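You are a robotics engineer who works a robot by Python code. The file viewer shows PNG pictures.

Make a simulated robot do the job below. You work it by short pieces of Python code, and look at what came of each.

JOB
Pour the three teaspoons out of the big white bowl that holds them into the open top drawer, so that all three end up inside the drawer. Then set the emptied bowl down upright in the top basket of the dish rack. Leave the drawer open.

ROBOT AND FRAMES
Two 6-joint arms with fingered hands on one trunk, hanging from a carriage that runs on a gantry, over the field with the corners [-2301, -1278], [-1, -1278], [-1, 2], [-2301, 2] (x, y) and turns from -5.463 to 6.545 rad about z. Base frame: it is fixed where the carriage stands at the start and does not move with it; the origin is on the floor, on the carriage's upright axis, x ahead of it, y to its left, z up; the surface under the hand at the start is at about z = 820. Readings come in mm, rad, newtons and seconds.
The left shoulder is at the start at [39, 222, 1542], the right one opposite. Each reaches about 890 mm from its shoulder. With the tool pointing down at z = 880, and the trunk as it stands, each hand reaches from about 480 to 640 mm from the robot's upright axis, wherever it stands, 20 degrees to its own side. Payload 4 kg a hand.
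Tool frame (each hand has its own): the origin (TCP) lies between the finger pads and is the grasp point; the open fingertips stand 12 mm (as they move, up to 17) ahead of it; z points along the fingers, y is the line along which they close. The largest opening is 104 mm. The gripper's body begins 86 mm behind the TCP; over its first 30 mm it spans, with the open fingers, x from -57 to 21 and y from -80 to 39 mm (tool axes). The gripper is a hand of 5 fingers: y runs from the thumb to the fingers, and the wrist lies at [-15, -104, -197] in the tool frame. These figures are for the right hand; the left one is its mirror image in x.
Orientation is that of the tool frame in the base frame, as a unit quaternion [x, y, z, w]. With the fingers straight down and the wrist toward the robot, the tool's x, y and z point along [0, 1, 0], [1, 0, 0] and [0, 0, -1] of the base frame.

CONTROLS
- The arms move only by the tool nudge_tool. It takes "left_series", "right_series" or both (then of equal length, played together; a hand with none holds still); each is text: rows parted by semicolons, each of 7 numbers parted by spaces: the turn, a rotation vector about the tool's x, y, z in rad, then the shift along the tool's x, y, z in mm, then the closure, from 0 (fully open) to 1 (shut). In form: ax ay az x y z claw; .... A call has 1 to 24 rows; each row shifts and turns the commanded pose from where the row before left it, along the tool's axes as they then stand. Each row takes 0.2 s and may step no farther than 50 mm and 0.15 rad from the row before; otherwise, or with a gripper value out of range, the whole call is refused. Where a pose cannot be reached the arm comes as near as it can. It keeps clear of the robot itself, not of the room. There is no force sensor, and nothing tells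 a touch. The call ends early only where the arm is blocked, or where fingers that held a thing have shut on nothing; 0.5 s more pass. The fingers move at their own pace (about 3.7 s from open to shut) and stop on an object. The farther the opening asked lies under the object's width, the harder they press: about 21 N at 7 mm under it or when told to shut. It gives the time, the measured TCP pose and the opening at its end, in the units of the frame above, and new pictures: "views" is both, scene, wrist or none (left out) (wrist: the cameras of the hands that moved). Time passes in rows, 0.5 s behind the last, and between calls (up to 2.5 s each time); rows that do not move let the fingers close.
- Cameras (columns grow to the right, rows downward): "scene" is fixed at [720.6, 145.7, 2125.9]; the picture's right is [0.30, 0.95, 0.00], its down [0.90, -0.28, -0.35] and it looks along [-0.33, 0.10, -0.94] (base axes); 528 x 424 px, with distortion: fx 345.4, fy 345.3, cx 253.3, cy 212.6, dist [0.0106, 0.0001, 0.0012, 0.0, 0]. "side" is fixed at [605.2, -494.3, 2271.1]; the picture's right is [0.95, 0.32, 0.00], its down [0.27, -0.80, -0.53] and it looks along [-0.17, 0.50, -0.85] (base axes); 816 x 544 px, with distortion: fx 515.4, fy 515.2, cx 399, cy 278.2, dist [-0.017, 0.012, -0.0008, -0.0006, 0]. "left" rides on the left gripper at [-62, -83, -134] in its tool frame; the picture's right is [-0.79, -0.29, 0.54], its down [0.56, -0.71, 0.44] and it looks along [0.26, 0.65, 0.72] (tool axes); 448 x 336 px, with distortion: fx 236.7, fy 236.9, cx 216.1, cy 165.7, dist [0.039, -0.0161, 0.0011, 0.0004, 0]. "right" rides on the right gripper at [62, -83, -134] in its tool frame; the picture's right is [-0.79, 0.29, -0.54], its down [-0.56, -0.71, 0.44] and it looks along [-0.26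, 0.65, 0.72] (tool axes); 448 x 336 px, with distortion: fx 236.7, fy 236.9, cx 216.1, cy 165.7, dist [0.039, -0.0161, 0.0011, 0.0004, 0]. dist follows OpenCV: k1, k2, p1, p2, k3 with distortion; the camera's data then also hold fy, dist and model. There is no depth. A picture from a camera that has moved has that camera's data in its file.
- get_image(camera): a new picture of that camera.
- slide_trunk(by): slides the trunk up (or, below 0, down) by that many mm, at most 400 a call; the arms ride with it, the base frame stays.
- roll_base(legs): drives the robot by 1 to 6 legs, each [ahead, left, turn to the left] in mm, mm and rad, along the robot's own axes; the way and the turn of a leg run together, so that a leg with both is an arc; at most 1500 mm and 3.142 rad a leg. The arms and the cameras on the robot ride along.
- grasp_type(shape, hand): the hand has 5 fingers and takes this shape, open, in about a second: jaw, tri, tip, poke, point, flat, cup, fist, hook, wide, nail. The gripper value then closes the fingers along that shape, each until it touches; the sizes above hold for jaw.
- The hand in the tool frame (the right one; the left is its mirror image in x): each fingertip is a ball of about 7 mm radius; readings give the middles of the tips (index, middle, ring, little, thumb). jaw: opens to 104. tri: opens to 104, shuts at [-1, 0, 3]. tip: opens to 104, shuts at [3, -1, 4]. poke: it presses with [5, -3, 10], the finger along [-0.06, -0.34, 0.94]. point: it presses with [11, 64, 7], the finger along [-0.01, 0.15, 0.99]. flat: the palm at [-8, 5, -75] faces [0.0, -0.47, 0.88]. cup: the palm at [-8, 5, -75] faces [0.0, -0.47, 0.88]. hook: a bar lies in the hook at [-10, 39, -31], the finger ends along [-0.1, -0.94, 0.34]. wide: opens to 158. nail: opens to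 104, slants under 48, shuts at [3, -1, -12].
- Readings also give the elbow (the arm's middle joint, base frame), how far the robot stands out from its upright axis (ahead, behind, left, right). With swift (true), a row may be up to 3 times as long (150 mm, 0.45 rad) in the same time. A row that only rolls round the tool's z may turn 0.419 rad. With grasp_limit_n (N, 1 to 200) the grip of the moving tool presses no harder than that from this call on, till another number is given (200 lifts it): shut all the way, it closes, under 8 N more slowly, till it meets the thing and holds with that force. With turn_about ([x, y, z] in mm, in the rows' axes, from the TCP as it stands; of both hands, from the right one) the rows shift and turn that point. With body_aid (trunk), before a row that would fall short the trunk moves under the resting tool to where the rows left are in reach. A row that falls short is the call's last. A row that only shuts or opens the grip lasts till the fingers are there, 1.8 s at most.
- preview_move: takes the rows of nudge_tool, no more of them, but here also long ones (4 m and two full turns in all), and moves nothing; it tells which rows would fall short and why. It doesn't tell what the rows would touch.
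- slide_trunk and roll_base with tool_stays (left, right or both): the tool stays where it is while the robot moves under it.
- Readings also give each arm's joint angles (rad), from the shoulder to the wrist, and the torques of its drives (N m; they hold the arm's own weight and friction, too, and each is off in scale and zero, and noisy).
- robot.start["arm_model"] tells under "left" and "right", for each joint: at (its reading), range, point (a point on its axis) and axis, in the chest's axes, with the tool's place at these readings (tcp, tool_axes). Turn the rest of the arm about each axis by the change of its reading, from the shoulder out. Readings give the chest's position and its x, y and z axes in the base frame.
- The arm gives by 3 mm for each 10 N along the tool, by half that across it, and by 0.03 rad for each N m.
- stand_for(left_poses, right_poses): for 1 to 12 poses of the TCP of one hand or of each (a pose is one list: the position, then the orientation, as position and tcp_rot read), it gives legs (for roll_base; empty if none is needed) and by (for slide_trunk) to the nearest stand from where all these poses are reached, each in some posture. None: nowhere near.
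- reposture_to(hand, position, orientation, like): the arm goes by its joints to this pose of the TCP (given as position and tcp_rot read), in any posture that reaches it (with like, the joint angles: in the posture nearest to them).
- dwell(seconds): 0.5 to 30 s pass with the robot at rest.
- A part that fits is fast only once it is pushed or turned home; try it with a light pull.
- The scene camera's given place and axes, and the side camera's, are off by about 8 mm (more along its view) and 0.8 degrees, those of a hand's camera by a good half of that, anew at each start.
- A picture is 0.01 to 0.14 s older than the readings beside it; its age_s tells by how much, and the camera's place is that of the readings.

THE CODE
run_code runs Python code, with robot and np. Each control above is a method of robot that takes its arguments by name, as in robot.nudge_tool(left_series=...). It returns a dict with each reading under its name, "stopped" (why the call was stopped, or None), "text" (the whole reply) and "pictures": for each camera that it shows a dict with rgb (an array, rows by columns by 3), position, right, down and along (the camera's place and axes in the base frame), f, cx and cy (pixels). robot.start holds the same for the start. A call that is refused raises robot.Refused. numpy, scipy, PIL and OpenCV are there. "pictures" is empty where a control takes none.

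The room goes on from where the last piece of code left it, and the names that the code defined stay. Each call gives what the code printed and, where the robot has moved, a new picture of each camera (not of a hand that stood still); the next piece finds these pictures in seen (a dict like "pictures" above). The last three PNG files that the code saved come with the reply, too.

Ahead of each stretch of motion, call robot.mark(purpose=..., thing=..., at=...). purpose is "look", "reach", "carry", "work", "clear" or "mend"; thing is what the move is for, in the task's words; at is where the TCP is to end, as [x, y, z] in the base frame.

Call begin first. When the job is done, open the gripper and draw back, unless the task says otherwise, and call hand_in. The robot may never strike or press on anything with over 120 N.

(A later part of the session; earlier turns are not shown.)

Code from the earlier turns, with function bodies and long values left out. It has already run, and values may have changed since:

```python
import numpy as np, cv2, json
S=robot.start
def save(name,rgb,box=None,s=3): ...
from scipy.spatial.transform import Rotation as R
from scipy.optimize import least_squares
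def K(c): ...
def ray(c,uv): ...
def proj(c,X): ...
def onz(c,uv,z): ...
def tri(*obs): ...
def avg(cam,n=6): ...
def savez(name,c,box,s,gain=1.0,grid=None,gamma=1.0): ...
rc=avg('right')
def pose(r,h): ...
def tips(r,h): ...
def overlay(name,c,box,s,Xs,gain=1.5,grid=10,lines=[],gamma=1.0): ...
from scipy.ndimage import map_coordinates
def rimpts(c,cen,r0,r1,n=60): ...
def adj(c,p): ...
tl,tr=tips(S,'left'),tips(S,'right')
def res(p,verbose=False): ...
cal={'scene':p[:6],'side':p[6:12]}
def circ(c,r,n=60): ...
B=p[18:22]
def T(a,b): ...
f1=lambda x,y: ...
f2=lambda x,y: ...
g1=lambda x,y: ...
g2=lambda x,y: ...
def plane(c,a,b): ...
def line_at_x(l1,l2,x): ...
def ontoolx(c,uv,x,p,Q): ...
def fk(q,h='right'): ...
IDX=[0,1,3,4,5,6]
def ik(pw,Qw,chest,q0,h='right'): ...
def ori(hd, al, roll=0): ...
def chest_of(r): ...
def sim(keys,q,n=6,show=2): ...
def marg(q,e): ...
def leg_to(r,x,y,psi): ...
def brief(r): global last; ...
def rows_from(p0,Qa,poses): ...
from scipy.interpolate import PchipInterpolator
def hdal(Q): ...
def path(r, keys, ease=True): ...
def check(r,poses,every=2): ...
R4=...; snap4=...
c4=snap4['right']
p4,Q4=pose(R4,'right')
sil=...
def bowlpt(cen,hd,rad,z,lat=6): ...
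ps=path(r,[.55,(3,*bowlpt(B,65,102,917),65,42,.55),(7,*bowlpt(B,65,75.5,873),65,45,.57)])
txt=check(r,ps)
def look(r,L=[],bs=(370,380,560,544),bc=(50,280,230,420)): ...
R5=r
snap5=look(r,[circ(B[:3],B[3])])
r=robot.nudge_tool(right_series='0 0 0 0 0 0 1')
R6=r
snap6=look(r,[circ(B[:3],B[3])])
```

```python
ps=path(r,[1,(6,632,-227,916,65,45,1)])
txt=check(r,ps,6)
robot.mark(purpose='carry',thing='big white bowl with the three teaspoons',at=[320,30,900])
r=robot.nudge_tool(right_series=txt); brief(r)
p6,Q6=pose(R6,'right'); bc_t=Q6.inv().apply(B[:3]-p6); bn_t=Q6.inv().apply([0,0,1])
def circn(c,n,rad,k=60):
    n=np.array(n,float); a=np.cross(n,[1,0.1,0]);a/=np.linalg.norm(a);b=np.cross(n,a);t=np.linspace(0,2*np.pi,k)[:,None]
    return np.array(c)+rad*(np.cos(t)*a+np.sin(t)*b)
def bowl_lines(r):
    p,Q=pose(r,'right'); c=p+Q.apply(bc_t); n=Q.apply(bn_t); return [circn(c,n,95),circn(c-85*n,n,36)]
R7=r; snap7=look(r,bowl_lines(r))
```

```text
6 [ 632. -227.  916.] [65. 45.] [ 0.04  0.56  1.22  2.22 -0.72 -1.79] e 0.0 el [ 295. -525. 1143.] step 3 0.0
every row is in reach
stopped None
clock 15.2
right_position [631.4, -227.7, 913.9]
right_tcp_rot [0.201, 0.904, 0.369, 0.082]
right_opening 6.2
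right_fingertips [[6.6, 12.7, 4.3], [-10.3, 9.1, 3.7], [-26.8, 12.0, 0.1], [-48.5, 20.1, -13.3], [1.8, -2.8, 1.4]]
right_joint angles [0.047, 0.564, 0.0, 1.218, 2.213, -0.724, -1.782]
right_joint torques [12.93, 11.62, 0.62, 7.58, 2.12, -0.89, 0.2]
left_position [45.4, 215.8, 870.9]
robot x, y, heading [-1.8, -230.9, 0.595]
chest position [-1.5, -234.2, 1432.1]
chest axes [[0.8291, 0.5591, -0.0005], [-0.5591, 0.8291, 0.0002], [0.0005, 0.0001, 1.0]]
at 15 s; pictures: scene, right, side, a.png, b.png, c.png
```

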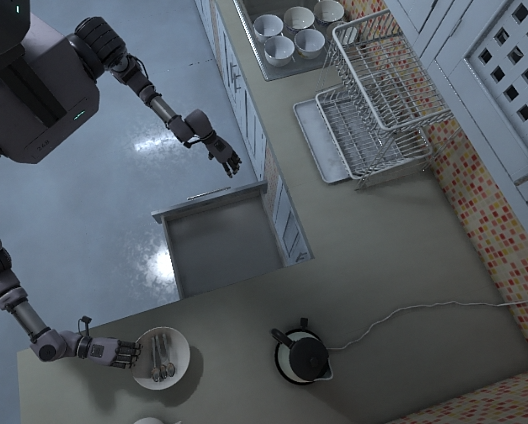

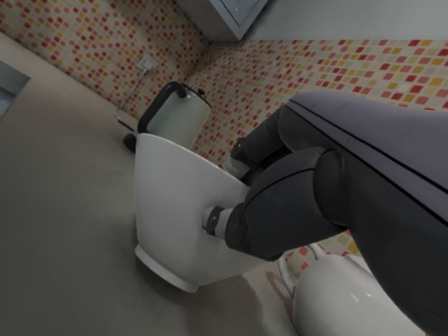

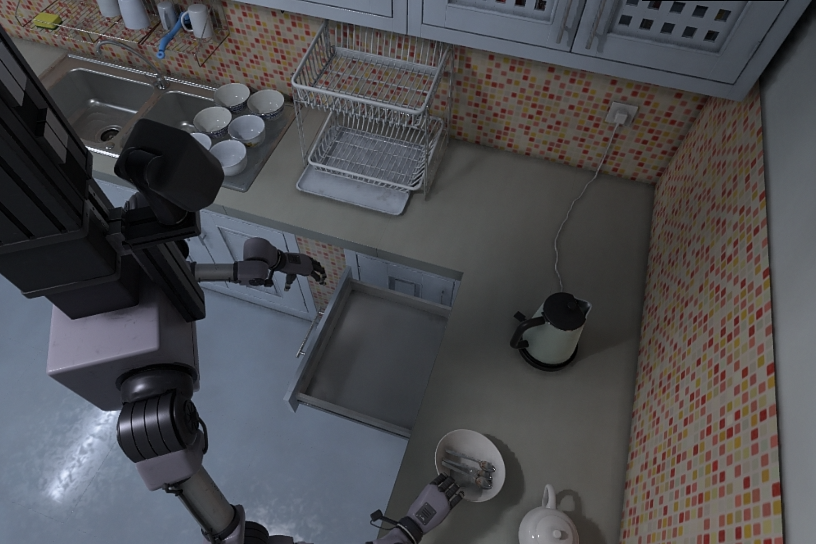

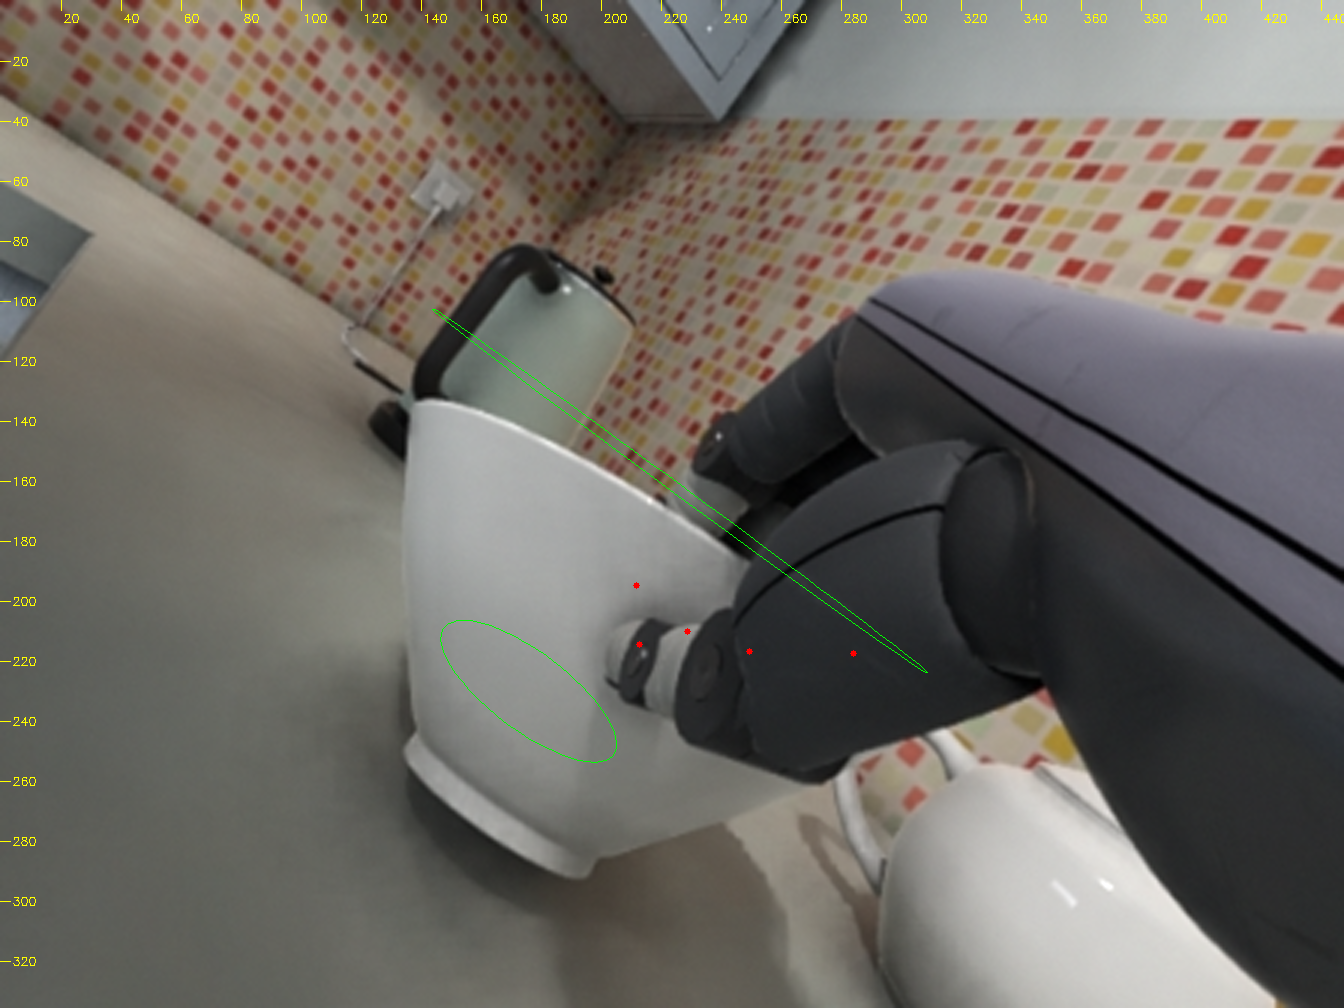

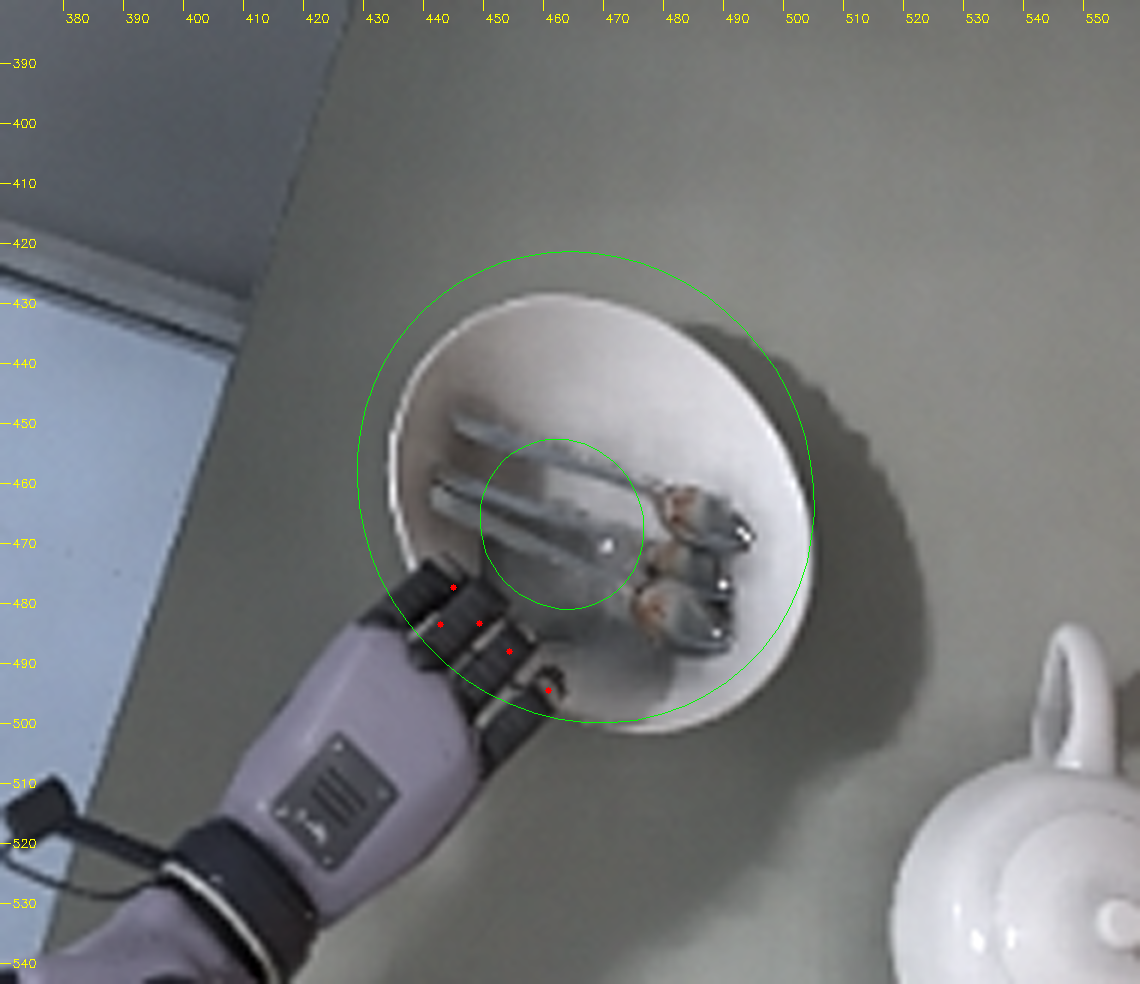

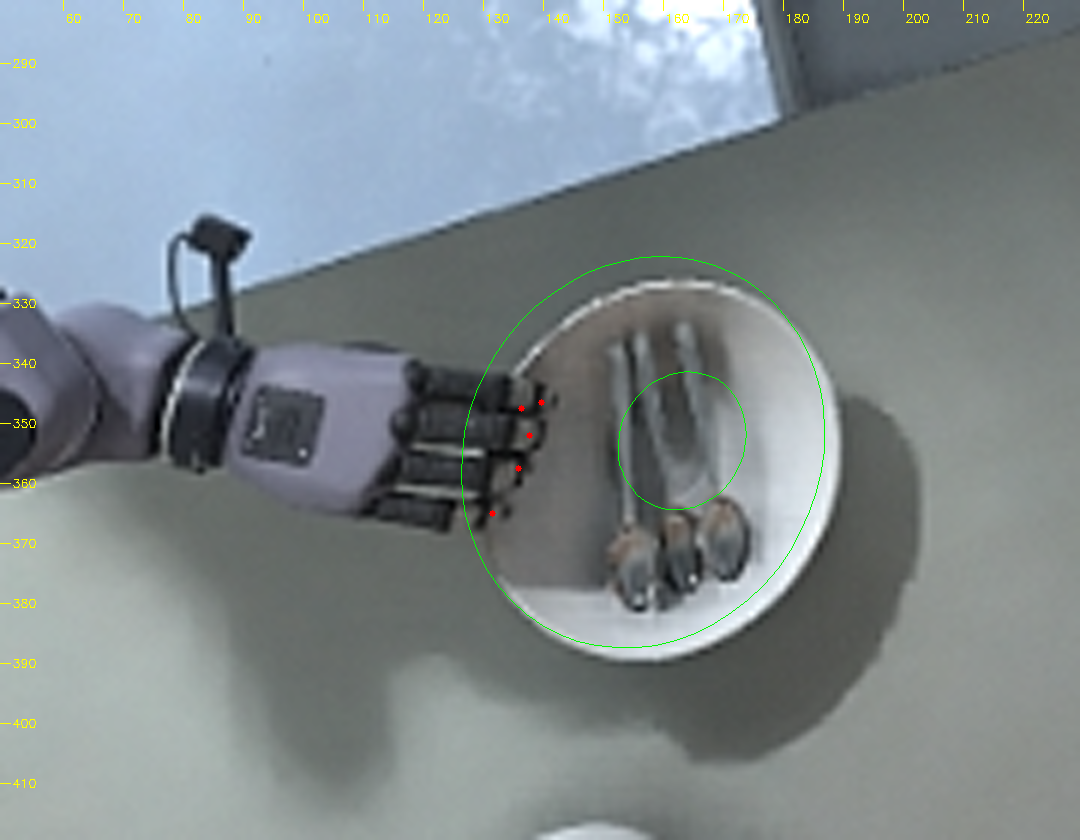

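```python
prof=np.array([(0,35),(6,35),(7,36),(14,44.5),(21,52),(28,58.5),(35,64),(42,69.5),(49,74.5),(56,79),(63,83.3),(70,87.3),(77,91),(85,95)],float)
def nvec(a,b): 
    n=R.from_rotvec([a,b,0]).apply([0,0,1.]); return n
def polydist(poly,pts):
    a=poly[:-1];d=poly[1:]-a
    t=np.clip(((pts[:,None]-a)*d).sum(2)/((d*d).sum(1)+1e-9),0,1)
    return np.linalg.norm(pts[:,None]-a-t[...,None]*d,axis=2).min(1)
def fitbowl(ob,c0,n0):
    rv=np.cross([0,0,1],n0); rv=rv/(np.linalg.norm(rv)+1e-9)*np.arccos(n0[2])
    def f(x):
        n=nvec(*x[3:]);out=[]
        for cam,kind,uv in ob:
            C=circn(x[:3],n,95,120) if kind=='rim' else circn(x[:3]-85*n,n,35.5,60)
            out.append(polydist(proj(cam,C),np.array(uv,float)))
        return np.concatenate(out)
    s=least_squares(f,np.r_[c0,rv[:2]],x_scale=[10,10,10,.1,.1],loss='soft_l1')
    return s.x[:3],nvec(*s.x[3:]),np.sqrt(np.mean(s.fun**2))
def px(L,box,s): return np.array(L,float)/s+np.array(box[:2])-.5
def report(r,c,n):
    p,Q=pose(r,'right'); nt=Q.inv().apply(n)
    low=min(circn(c-(85-h)*n,n,rad)[:,2].min() for h,rad in prof)
    print('centre',c.round(1),'n',n.round(3),'tilt',np.degrees(np.arccos(n[2])).round(1),'alpha_rel',np.degrees(np.arctan2(nt[1],-nt[2])).round(1),'side',np.degrees(np.arcsin(nt[0])).round(1),'low',low.round(1))
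    d=tips(r,'right')-c; h=d@n; print('tips h',h.round(1),'r',np.linalg.norm(d-h[:,None]*n,axis=1).round(1))
    return Q.inv().apply(c-p),nt
ob=[(snap7['right'],'rim',px([(425,400),(470,408),(530,432),(590,462),(650,494),(720,538)],(0,0),3)),
(snap7['right'],'foot',px([(405,762),(430,795),(480,835),(530,865),(575,878)],(0,0),3)),
(snap7['side'],'rim',px([(405,550),(389,460),(420,360),(480,310),(555,293),(650,315),(740,385),(795,480),(812,570),(790,660),(730,715),(650,734)],(370,380),6)),
(snap7['scene'],'rim',px([(520,368),(590,303),(690,279),(780,310),(832,380),(840,460),(800,570),(730,638),(640,661),(560,640),(505,590)],(50,280),6))]
c,n,e=fitbowl(ob,[675,-163,910],np.array([.17,.3,.94])); print(e); bc_t,bn_t=report(r,c,n)
overlay('a.png',snap7['right'],(100,100,340,320),5,tips(r,'right'),1.5,20,bowl_lines(r))
# load from the joint torques: moment arms for a unit weight at the bowl's middle
_,_,P_,A_=ik(*pose(r,'right'),chest_of(r),r['right_joint angles']); com=c-40*n
print([round(float(np.cross(com-P_[i],[0,0,1])@A_[i])/1000,3) for i in IDX],(np.array(R7['right_joint torques'])-R6['right_joint torques'])[IDX])
```

```text
0.7225122304089052
centre [ 681.3 -159.6  907.1] n [0.207 0.29  0.934] tilt 20.9 alpha_rel 65.0 side -3.7 low 815.2
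tips h [-14.5 -16.4 -11.2   3.2 -27. ] r [74.1 72.9 75.6 89.4 81.6]
[0.554, 0.102, 0.431, 0.185, -0.057, 0.001] [3.18 0.19 2.67 0.88 0.02 0.  ]
at 15 s; pictures: a.png
```

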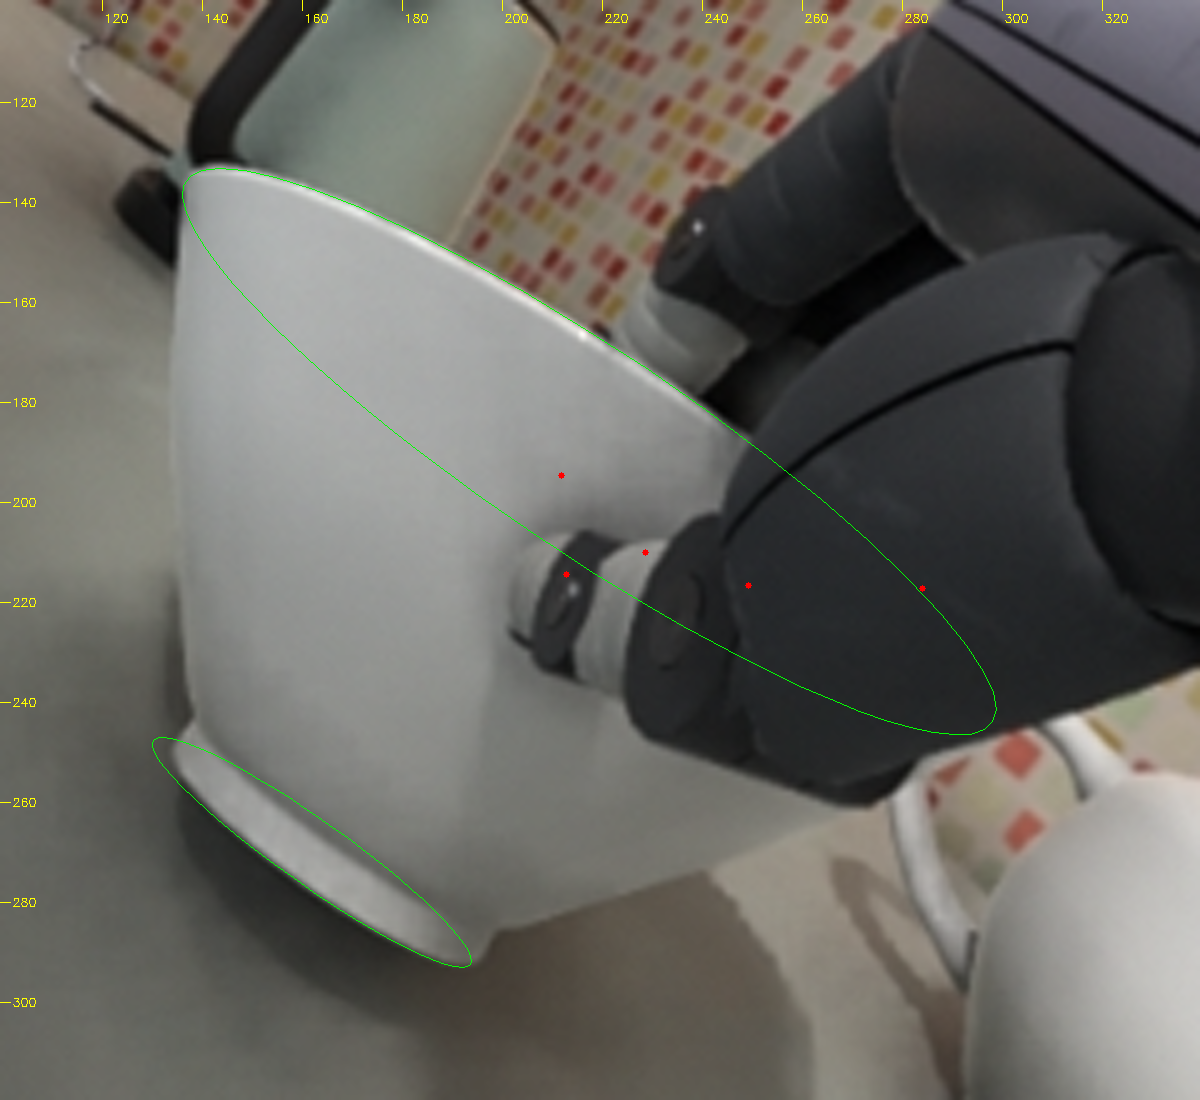

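```python
from scipy.spatial import ConvexHull
def sil_model(cam,c,n,prof):
    # union of convex hulls of body and foot
    H=prof[-1,0]
    body=np.vstack([circn(c-(H-h)*n,n,rad,90) for h,rad in prof[2:]]); foot=np.vstack([circn(c-(H-h)*n,n,rad,60) for h,rad in prof[:3]])
    return [ConvexHull(proj(cam,X)) for X in(body,foot)]
def sdist(hulls,uv): return np.min([(uv@h.equations[:,:2].T+h.equations[:,2]).max(1) for h in hulls],0)
def snap_edges(cam,c,n,prof,keep,w=4,step=3):
    hs=sil_model(cam,c,n,prof); g=np.asarray(cam['rgb'],float)[...,2]; out=[]
    for h in hs:
        V=h.points[np.r_[h.vertices,h.vertices[0]]]; s=np.r_[0,np.cumsum(np.linalg.norm(np.diff(V,axis=0),axis=1))]
        for t in np.arange(0,s[-1],step):
            pt=np.array([np.interp(t,s,V[:,0]),np.interp(t,s,V[:,1])])
            if sdist(hs,pt[None])[0]<-.3 or not keep(pt): continue
            nn=h.equations[np.argmax(h.equations[:,:2]@pt+h.equations[:,2]),:2]
            d=np.arange(-w,w,.1); P2=pt+d[:,None]*nn; v=map_coordinates(g,[P2[:,1],P2[:,0]],order=3); gr=np.gradient(v)*10; i=np.argmin(gr)
            if gr[i]<-6 and 2<i<len(d)-3: out.append(P2[i])
    return np.array(out)
def toolcam(r,cam,pc=np.zeros(6)):
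    p,Q=pose(r,'right'); c=dict(cam)
    if 'TC' not in globals():
        globals()['TC']={k:Q.inv().apply(np.array(cam[k])-(p if k=='position' else 0)) for k in('position','right','down','along')}
    t=adj(TC,pc)
    for k in t: c[k]=Q.apply(t[k])+(p if k=='position' else 0)
    return c
for rr,s in((R4,snap4),(R5,snap5),(R6,snap6),(R7,snap7)):
    p,Q=pose(rr,'right'); print(Q.inv().apply(s['right']['position']-p).round(1),Q.inv().apply(s['right']['along']).round(4))
pr,Qr=pose(S,'right'); toolcam(S,S['pictures']['right']); print(TC)
```

```text
[  61.8  -84.2 -135.3] [-0.257   0.6482  0.7167]
[  61.3  -82.9 -132.8] [-0.2554  0.6501  0.7157]
[  60.8  -84.5 -131.4] [-0.2578  0.649   0.7158]
[  61.1  -84.9 -132.9] [-0.2572  0.647   0.7179]
{'position': array([  61.7,  -81.8, -133.5]), 'right': array([-0.7893,  0.2877, -0.5423]), 'down': array([-0.5572, -0.7065,  0.4364]), 'along': array([-0.2576,  0.6467,  0.7179])}
at 15 s; pictures: none, as the robot has not moved
```

```python
TC['position']=np.array([62,-83,-134.])
c7,n7=c.copy(),n.copy(); up=np.array([0,0,1.])
cams=[toolcam(R4,snap4['right']),toolcam(R5,snap5['right']),toolcam(R6,snap6['right']),toolcam(R7,snap7['right'])]
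keeps=[lambda p:p[0]<182 or (p[0]<236 and p[1]<225),lambda p:p[0]<182 or (p[0]<250 and p[1]<190),lambda p:p[0]<222 or (p[0]<250 and p[1]<190),lambda p:p[0]<246]
E=[snap_edges(cm,cc,nn,prof,k) for cm,cc,nn,k in zip(cams,[B[:3]]*3+[c7],[up]*3+[n7],keeps)]
print([len(e) for e in E])
hs_=np.array([0,6,7,21,42,63,85.]); r0_=np.interp(hs_,prof[:,0],prof[:,1])
def mkprof(x):
    rr=PchipInterpolator(hs_[2:],x[2:])(prof[2:,0]); return np.c_[prof[:,0],np.r_[x[:2],rr]]
def res2(x):
    pc=x[:6]; pf=mkprof(x[6:13]); cb=x[13:16]; c7_=x[16:19]; n7_=nvec(*x[19:21]); out=[pc[:3]/3,pc[3:]/.006,(x[6:13]-r0_)/np.array([3,3,3,3,3,3,.5]),(cb-B[:3])/1.5]
    for i,(rr,s) in enumerate(((R4,snap4),(R5,snap5),(R6,snap6),(R7,snap7))):
        if i==2: continue
        cm=toolcam(rr,s['right'],pc); out.append(sdist(sil_model(cm,*((c7_,n7_) if i==3 else (cb,up)),pf),E[i])/1.2)
    cm=toolcam(S,rc,pc)
    for X,uv in((tr[0],(223.5,151)),(tr[1],(242.3,164.3))): out.append(proj(cm,X)[0]-uv)
    cm=toolcam(R4,rc,pc); out.append(proj(cm,[509.6,455.5,820])[0]-(np.array([141,200])/3-.5))
    for cam,kind,uv in ob[2:]: out.append(polydist(proj(cam,circn(c7_,n7_,95,120)),uv)/.5)
    return np.concatenate(out)
rv=np.cross(up,n7)
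s2=least_squares(res2,np.r_[np.zeros(6),r0_,B[:3],c7,rv[:2]],x_scale=np.r_[[1]*3,[.005]*3,[1]*13,.01,.01],loss='soft_l1',diff_step=None,max_nfev=40)
x=s2.x; print(x.round(3),s2.cost); pc=x[:6]; prof2=mkprof(x[6:13])
print('at grasp'); report(R6,x[13:16],up); print('now'); bc_t,bn_t=report(R7,x[16:19],nvec(*x[19:21]))
cm=toolcam(R7,snap7['right'],pc)
overlay('a.png',cm,(100,100,340,320),5,tips(r,'right'),1.5,20,[circn(x[16:19]-(85-h)*nvec(*x[19:21]),nvec(*x[19:21]),rad) for h,rad in prof2[[0,4,7,10,13]]])
p7,Q7=pose(R7,'right')
for nm,uv,xx in[('pip',(237.5,147),16),('dip',(219.5,169),14),('tIP',(213,220),9),('tMCP',(235,222),13)]: print(nm,ontoolx(cm,uv,xx,p7,Q7))
Rt_=circn(bc_t,bn_t,93,720); Rt_=Rt_[Rt_[:,2]<20]
for xx in(7,-10,-27,-48): print('rim at x',Rt_[np.argmin(abs(Rt_[:,0]-xx))].round(1))
savez('b.png',snap7['right'],(190,130,280,250),10,2,10); savez('c.png',snap6['right'],(190,130,280,250),10,2,10)
```

```text
[95, 69, 64, 93]
[-1.44900e+00  5.25000e-01  4.29300e+00 -6.00000e-03 -1.00000e-03
 -6.00000e-03  3.32600e+01  3.49630e+01  3.52470e+01  4.85670e+01
  6.67650e+01  8.15050e+01  9.47300e+01  6.77524e+02 -1.64111e+02
  9.05840e+02  6.81738e+02 -1.59782e+02  9.10914e+02 -2.79000e-01
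  1.85000e-01] 35.6593465188774
at grasp
centre [ 677.5 -164.1  905.8] n [0. 0. 1.] tilt 0.0 alpha_rel 44.8 side -0.2 low 820.8
tips h [-26.6 -27.3 -21.4  -5.6 -34.6] r [67.3 66.8 71.7 80.9 79.2]
now
centre [ 681.7 -159.8  910.9] n [0.182 0.274 0.945] tilt 19.2 alpha_rel 63.4 side -2.8 low 819.1
tips h [-15.8 -17.9 -12.9   1.3 -28.1] r [73.4 72.2 74.6 88.1 81.2]
pip [ 16.   33.6 -30.1]
dip [14.  27.5 -8.8]
tIP [  9.  -14.9 -16.2]
tMCP [ 13.  -28.7 -48. ]
rim at x [  7.3  17.9 -20.7]
rim at x [-10.2  15.8 -23. ]
rim at x [-27.3  15.2 -22.3]
rim at x [-47.8  16.5 -17.6]
at 15 s; pictures: a.png, b.png, c.png
```

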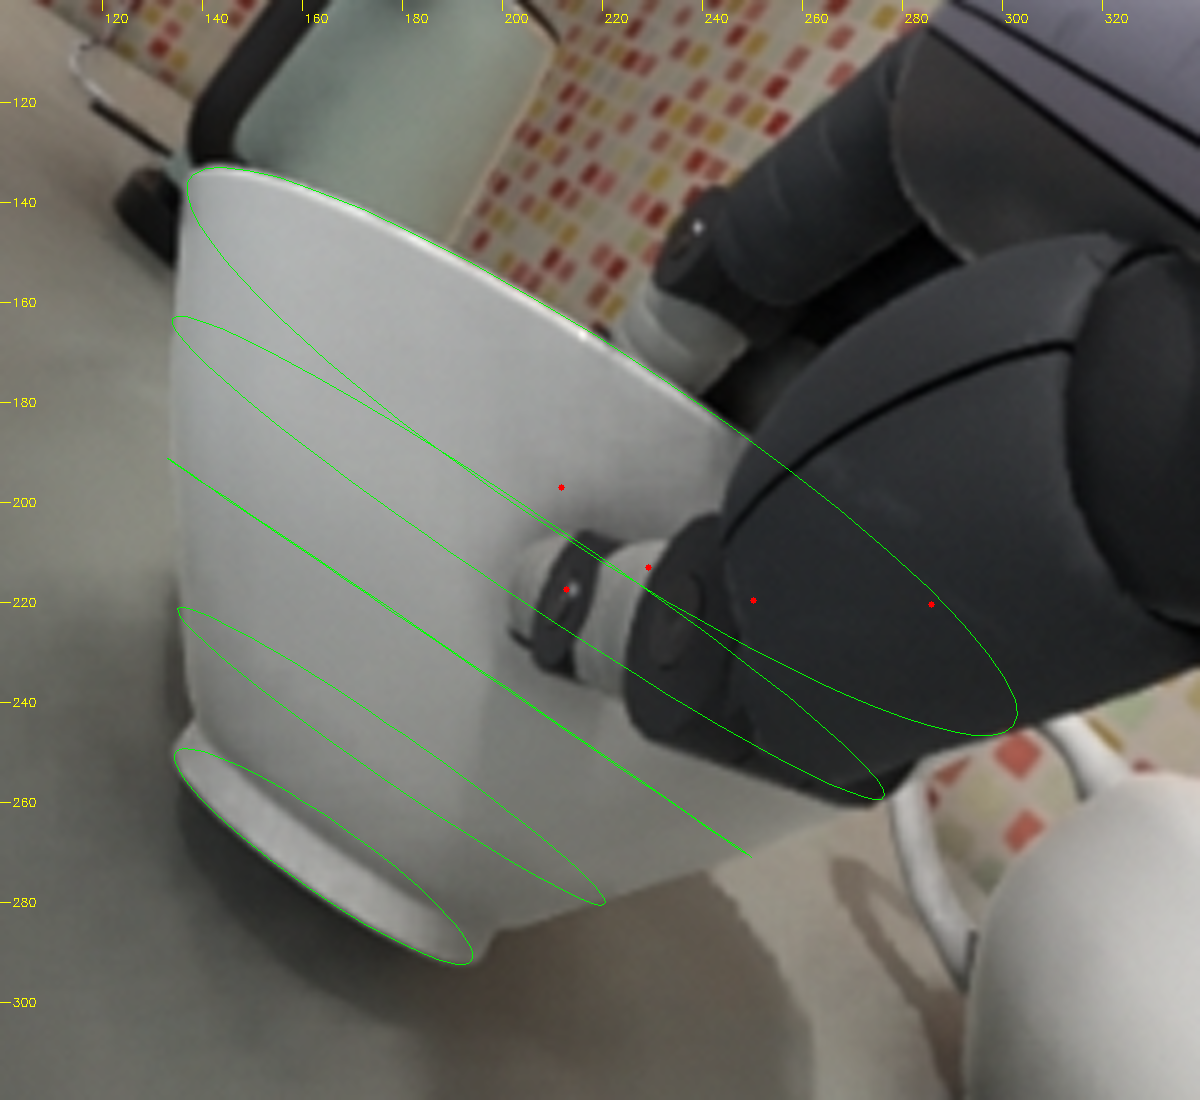

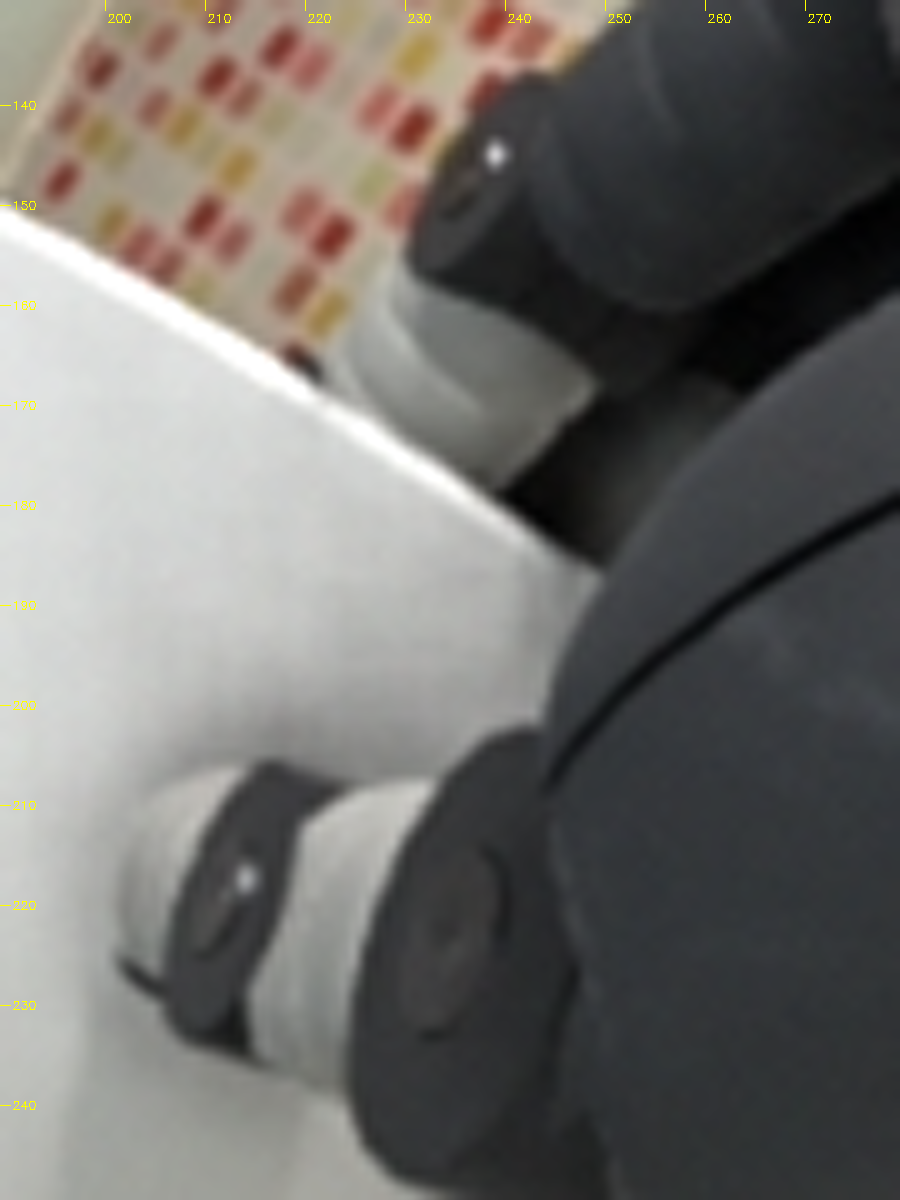

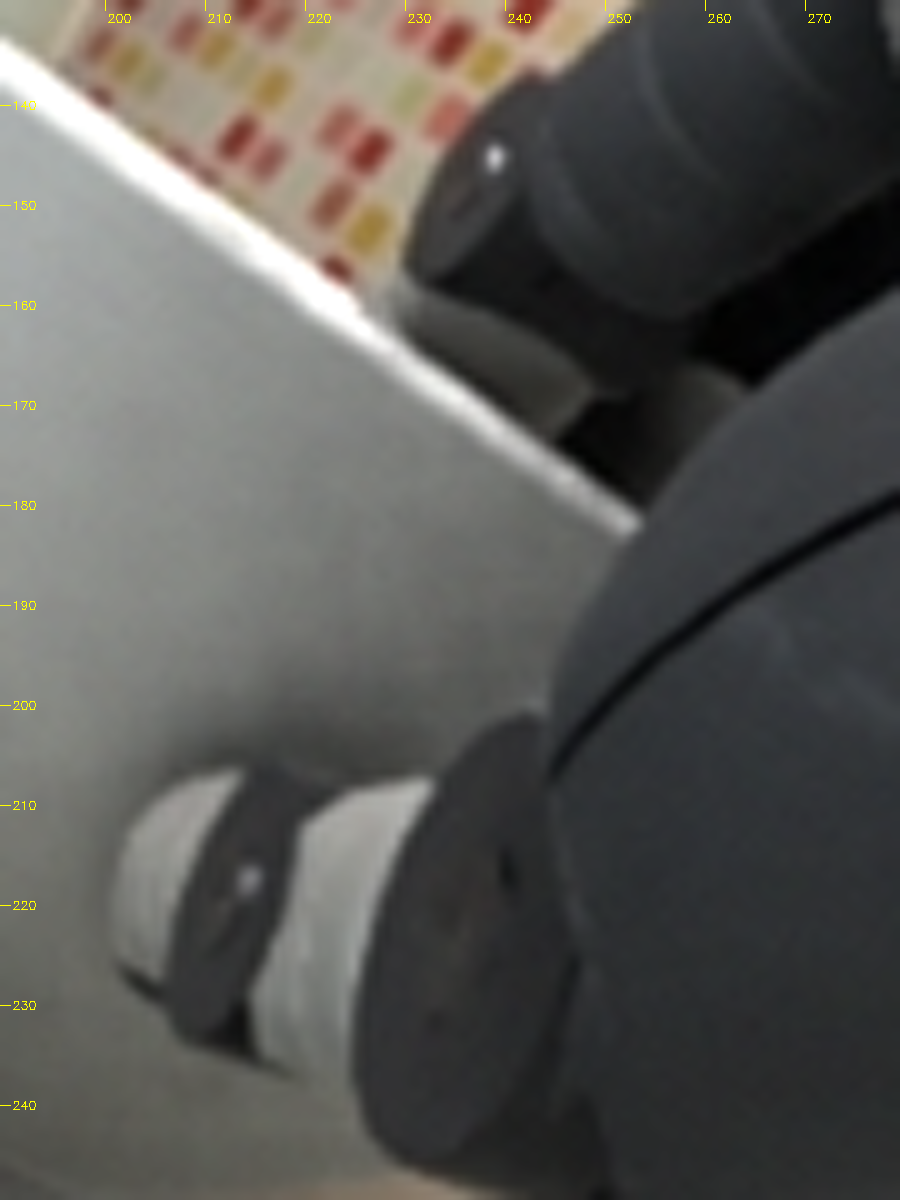

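```python
prof=prof2.copy()
c7=x[16:19].copy(); n7=nvec(*x[19:21])
ft=circn(c7-85*n7,n7,prof[0,1],360); piv=ft[np.argmin(ft[:,2])]
ax=np.cross(n7,up); ax/=np.linalg.norm(ax); th=np.arccos(n7[2])
ps=[]
for t in (.1,.3,.55,.78,.93,1):
    ps.append((piv+R.from_rotvec(ax*th*t).apply(p7-piv)+[0,0,1.5*t],Q7,1))
print(piv,ps[-1][0],piv+R.from_rotvec(ax*th).apply(c7-piv))
txt=check(r,ps,6)
robot.mark(purpose='mend',thing='grip on the big white bowl',at=[float(v) for v in ps[-1][0]])
r=robot.nudge_tool(right_series=txt+'; 0 0 0 0 0 0 0.65'); brief(r)
cB=piv+R.from_rotvec(ax*th).apply(c7-piv); cB[2]=905.5
R8=r; snap8=look(r,[circ(cB,95)])
```

```text
[ 683.852628   -156.99634251  819.70588069] [ 616.97229859 -249.40653731  881.29077825] [ 665.25908861 -184.57367184  904.70588069]
6 [ 617. -249.  881.] [65. 44.] [ 0.05  0.56  1.08  2.32 -0.81 -1.94] e 0.0 el [ 294. -522. 1141.] step 3 0.0
every row is in reach
stopped None
clock 18.1
right_position [618.9, -247.6, 881.8]
right_tcp_rot [0.199, 0.901, 0.377, 0.084]
right_opening 36.7
right_fingertips [[7.7, 25.4, 4.2], [-9.6, 24.6, 3.5], [-28.3, 25.7, -0.1], [-50.6, 32.3, -12.3], [-0.4, -26.3, 3.5]]
right_joint angles [0.061, 0.552, 0.0, 1.047, 2.342, -0.834, -1.969]
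right_joint torques [8.16, 12.29, 0.72, 5.02, 1.18, -0.71, 0.14]
left_position [46.0, 215.2, 870.7]
robot x, y, heading [-1.8, -230.9, 0.595]
chest position [-1.1, -234.2, 1432.2]
chest axes [[0.8291, 0.5591, 0.0], [-0.5591, 0.8291, 0.0], [0.0, 0.0, 1.0]]
at 18 s; pictures: scene, right, side, a.png, b.png, c.png
```

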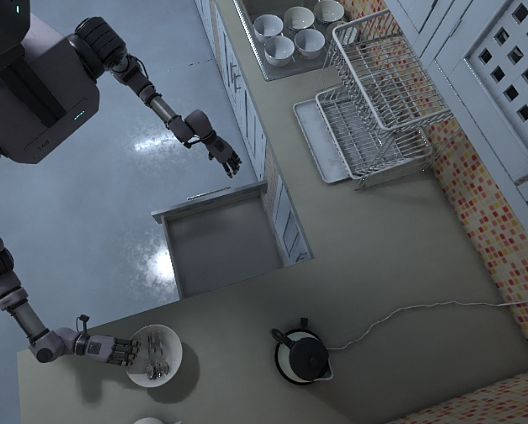

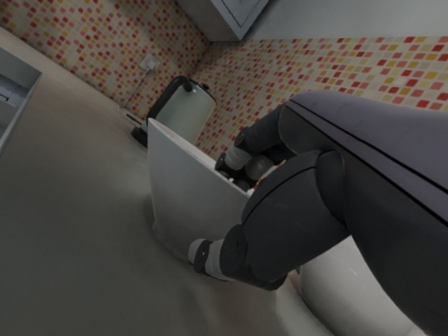

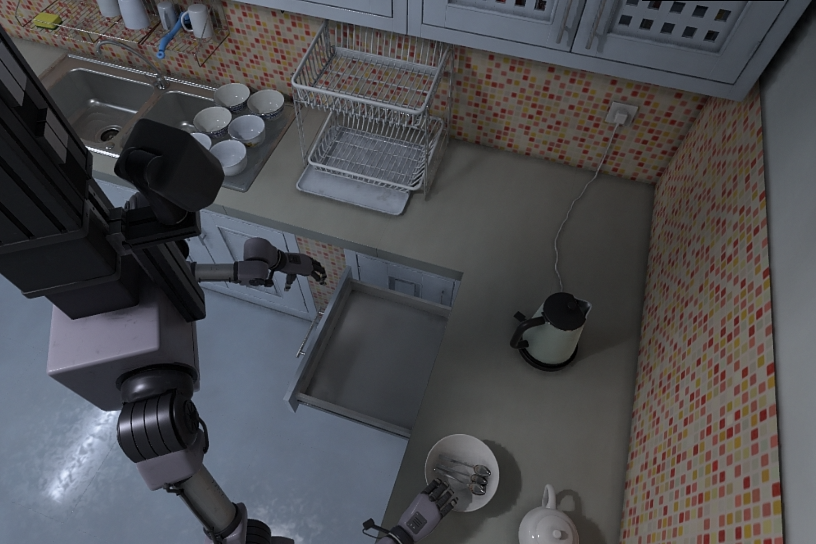

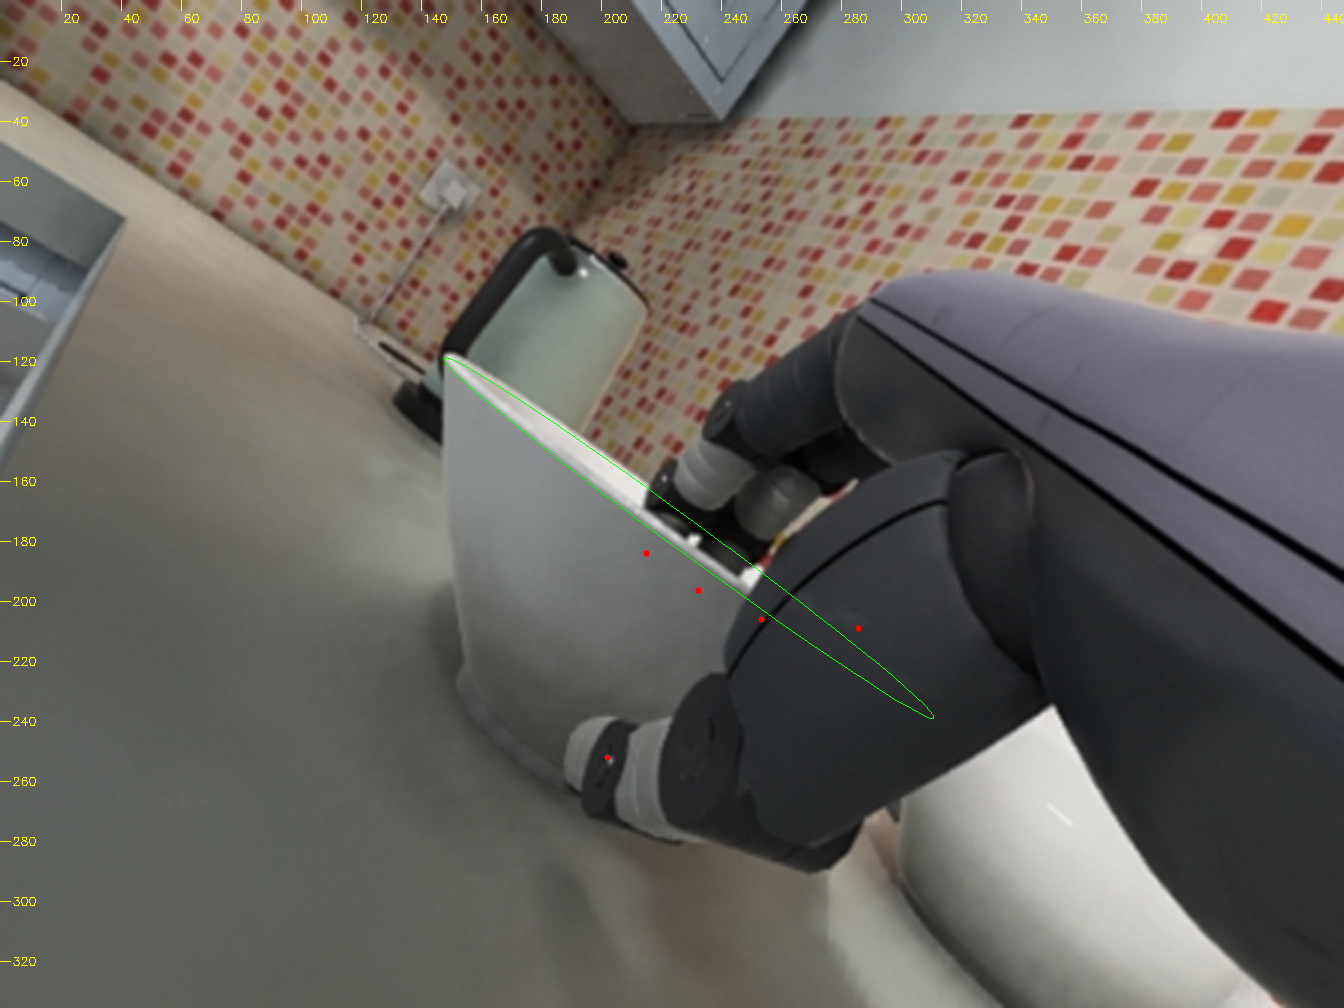

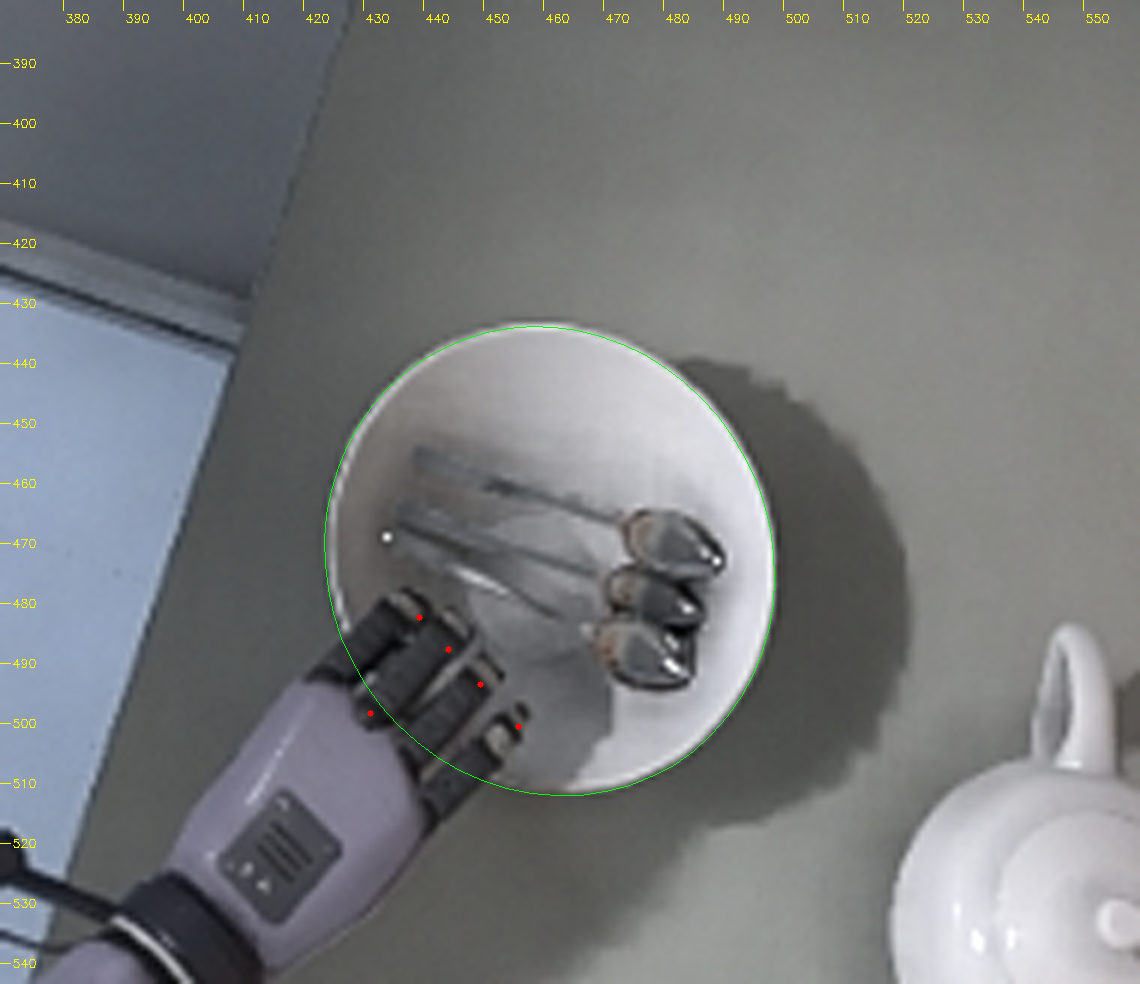

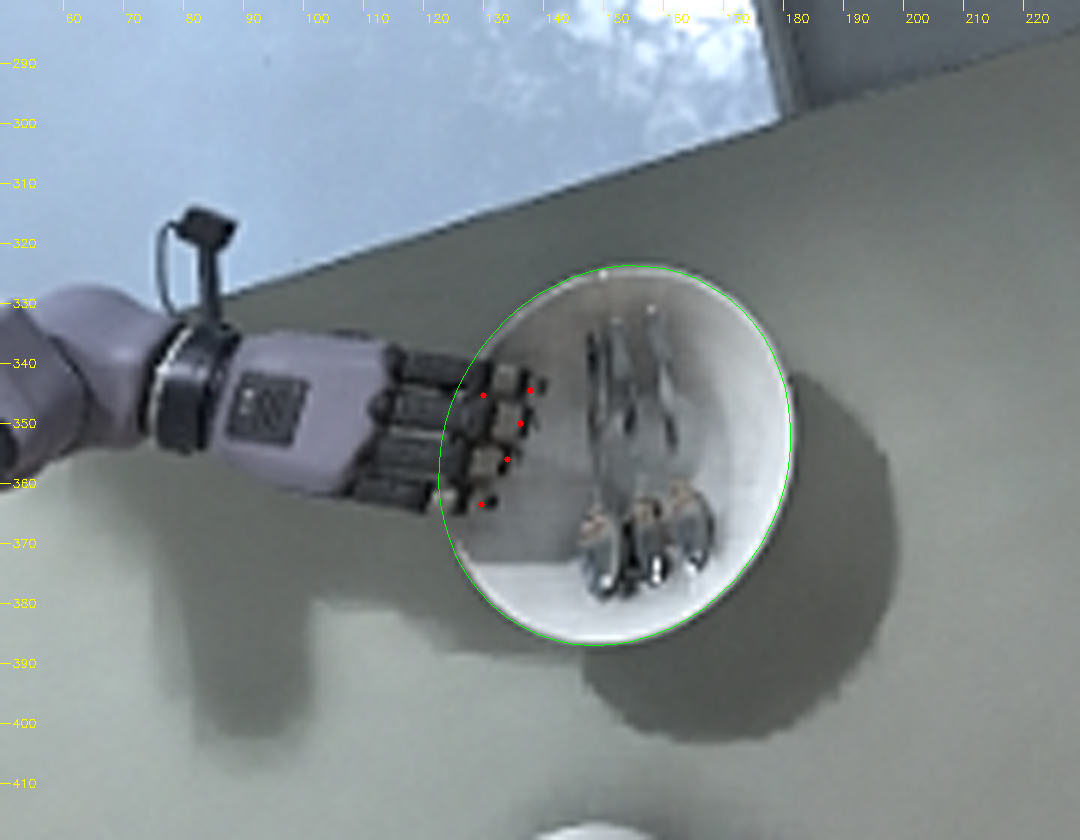

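```python
cB=np.array([666.3,-183.2,905.5])
def walldist(X,c,n):
    d=X-c; h=d@n+85; rad=np.linalg.norm(d-(d@n)[:,None]*n,axis=1)
    dd=polydist(prof[:,::-1],np.c_[rad,h]); ins=rad<np.interp(h,prof[:,0],prof[:,1])
    return np.where(ins,dd-3.5,dd)-7
for hd,al,lat in((62,52,10),(60,52,10),(58,52,10)):
    g=np.array(bowlpt(cB,hd,62,858.5,lat)); Qg=ori(hd,al); tp=g+Qg.apply(r['right_fingertips'])
    q,e,P_,A_=ik(g,Qg,chest_of(r),r['right_joint angles'])
    print(g.round(1),q.round(2),round(e,1),'wrist',P_[5].round(),'gap',walldist(tp,cB,up).round(1),'thumb z',tp[4,2].round(1),'y',(tp[:,1]-cB[1]).round())
ps=path(r,[.65,(5,*bowlpt(cB,60,62,858.5,10),60,52,.65)])
txt=check(r,ps,1)
```

```text
[ 628.4 -233.2  858.5] [ 0.27  0.47  0.    0.57  2.49 -1.08 -2.27] 0.0 wrist [ 538. -434.  898.] gap [13.7 15.4 12.9  7.  17.4] thumb z 835.6 y [-30. -39. -49. -65. -62.]
[ 626.6 -231.9  858.5] [ 0.22  0.46  0.    0.66  2.53 -1.01 -2.27] 0.0 wrist [ 530. -430.  898.] gap [13.7 15.4 12.9  7.  17.4] thumb z 835.6 y [-28. -38. -49. -65. -61.]
[ 625.  -230.5  858.5] [ 0.18  0.46  0.    0.73  2.57 -0.95 -2.28] 0.0 wrist [ 521. -425.  898.] gap [13.7 15.4 12.9  7.  17.4] thumb z 835.6 y [-27. -37. -49. -65. -59.]
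1 [ 620. -246.  879.] [65. 46.] [ 0.07  0.54  1.01  2.36 -0.85 -2.  ] e 0.0 el [ 299. -515. 1140.] step 3 0.015
2 [ 622. -242.  874.] [63. 48.] [ 0.1   0.52  0.94  2.41 -0.88 -2.07] e 0.0 el [ 303. -504. 1138.] step 7 0.036
3 [ 624. -237.  867.] [62. 50.] [ 0.15  0.5   0.83  2.47 -0.93 -2.16] e 0.0 el [ 310. -491. 1137.] step 9 0.043
4 [ 626. -234.  861.] [61. 51.] [ 0.19  0.47  0.72  2.51 -0.98 -2.24] e 0.0 el [ 318. -477. 1138.] step 7 0.036
5 [ 627. -232.  858.] [60. 52.] [ 0.22  0.46  0.66  2.53 -1.01 -2.27] e 0.0 el [ 323. -471. 1138.] step 3 0.015
every row is in reach
at 18 s; pictures: scene, side
```

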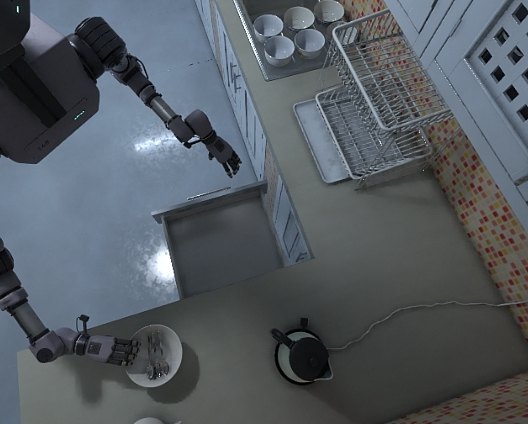

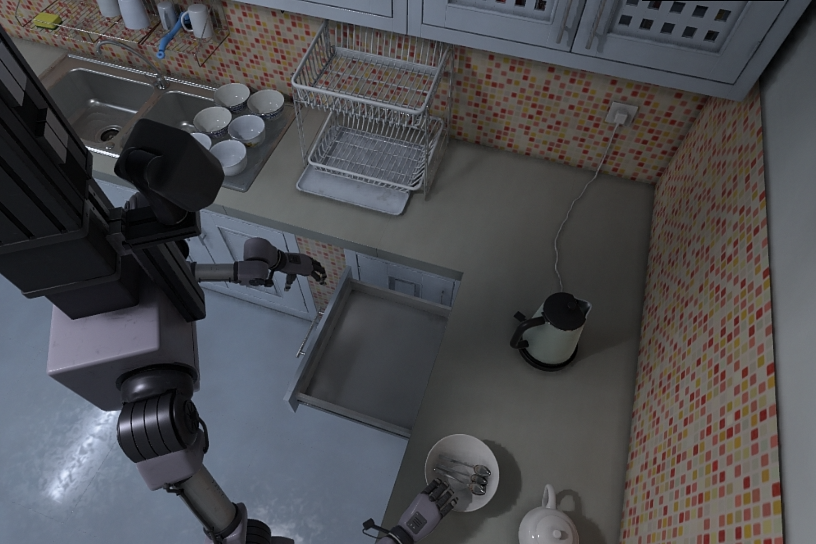

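```python
ps=path(r,[.7,(5,*bowlpt(cB,61,62,858.5,10),61,52,.7)])
robot.mark(purpose='mend',thing='grip on the big white bowl',at=[float(v) for v in ps[-1][0]])
r=robot.nudge_tool(right_series=rows_from(*pose(r,'right'),ps)+'; 0 0 0 0 0 0 1'); brief(r)
R9=r; snap9=look(r,[circ(cB,95)])
```

```text
stopped None
clock 21.3
right_position [627.0, -230.8, 859.7]
right_tcp_rot [0.225, 0.871, 0.423, 0.11]
right_opening 0.3
right_fingertips [[6.3, 8.8, 2.3], [-10.3, 6.2, 4.9], [-26.7, 7.6, 1.3], [-48.1, 22.4, -12.1], [-0.2, -6.0, 2.2]]
right_joint angles [0.232, 0.468, 0.0, 0.646, 2.508, -1.028, -2.26]
right_joint torques [8.39, 10.81, 1.09, 3.67, 1.12, -0.74, 0.16]
left_position [46.2, 215.3, 870.8]
robot x, y, heading [-1.9, -230.9, 0.595]
chest position [-1.0, -234.1, 1432.2]
chest axes [[0.8291, 0.559, 0.0002], [-0.559, 0.8291, 0.0], [-0.0001, -0.0001, 1.0]]
at 21 s; pictures: scene, right, side, a.png, b.png, c.png
```

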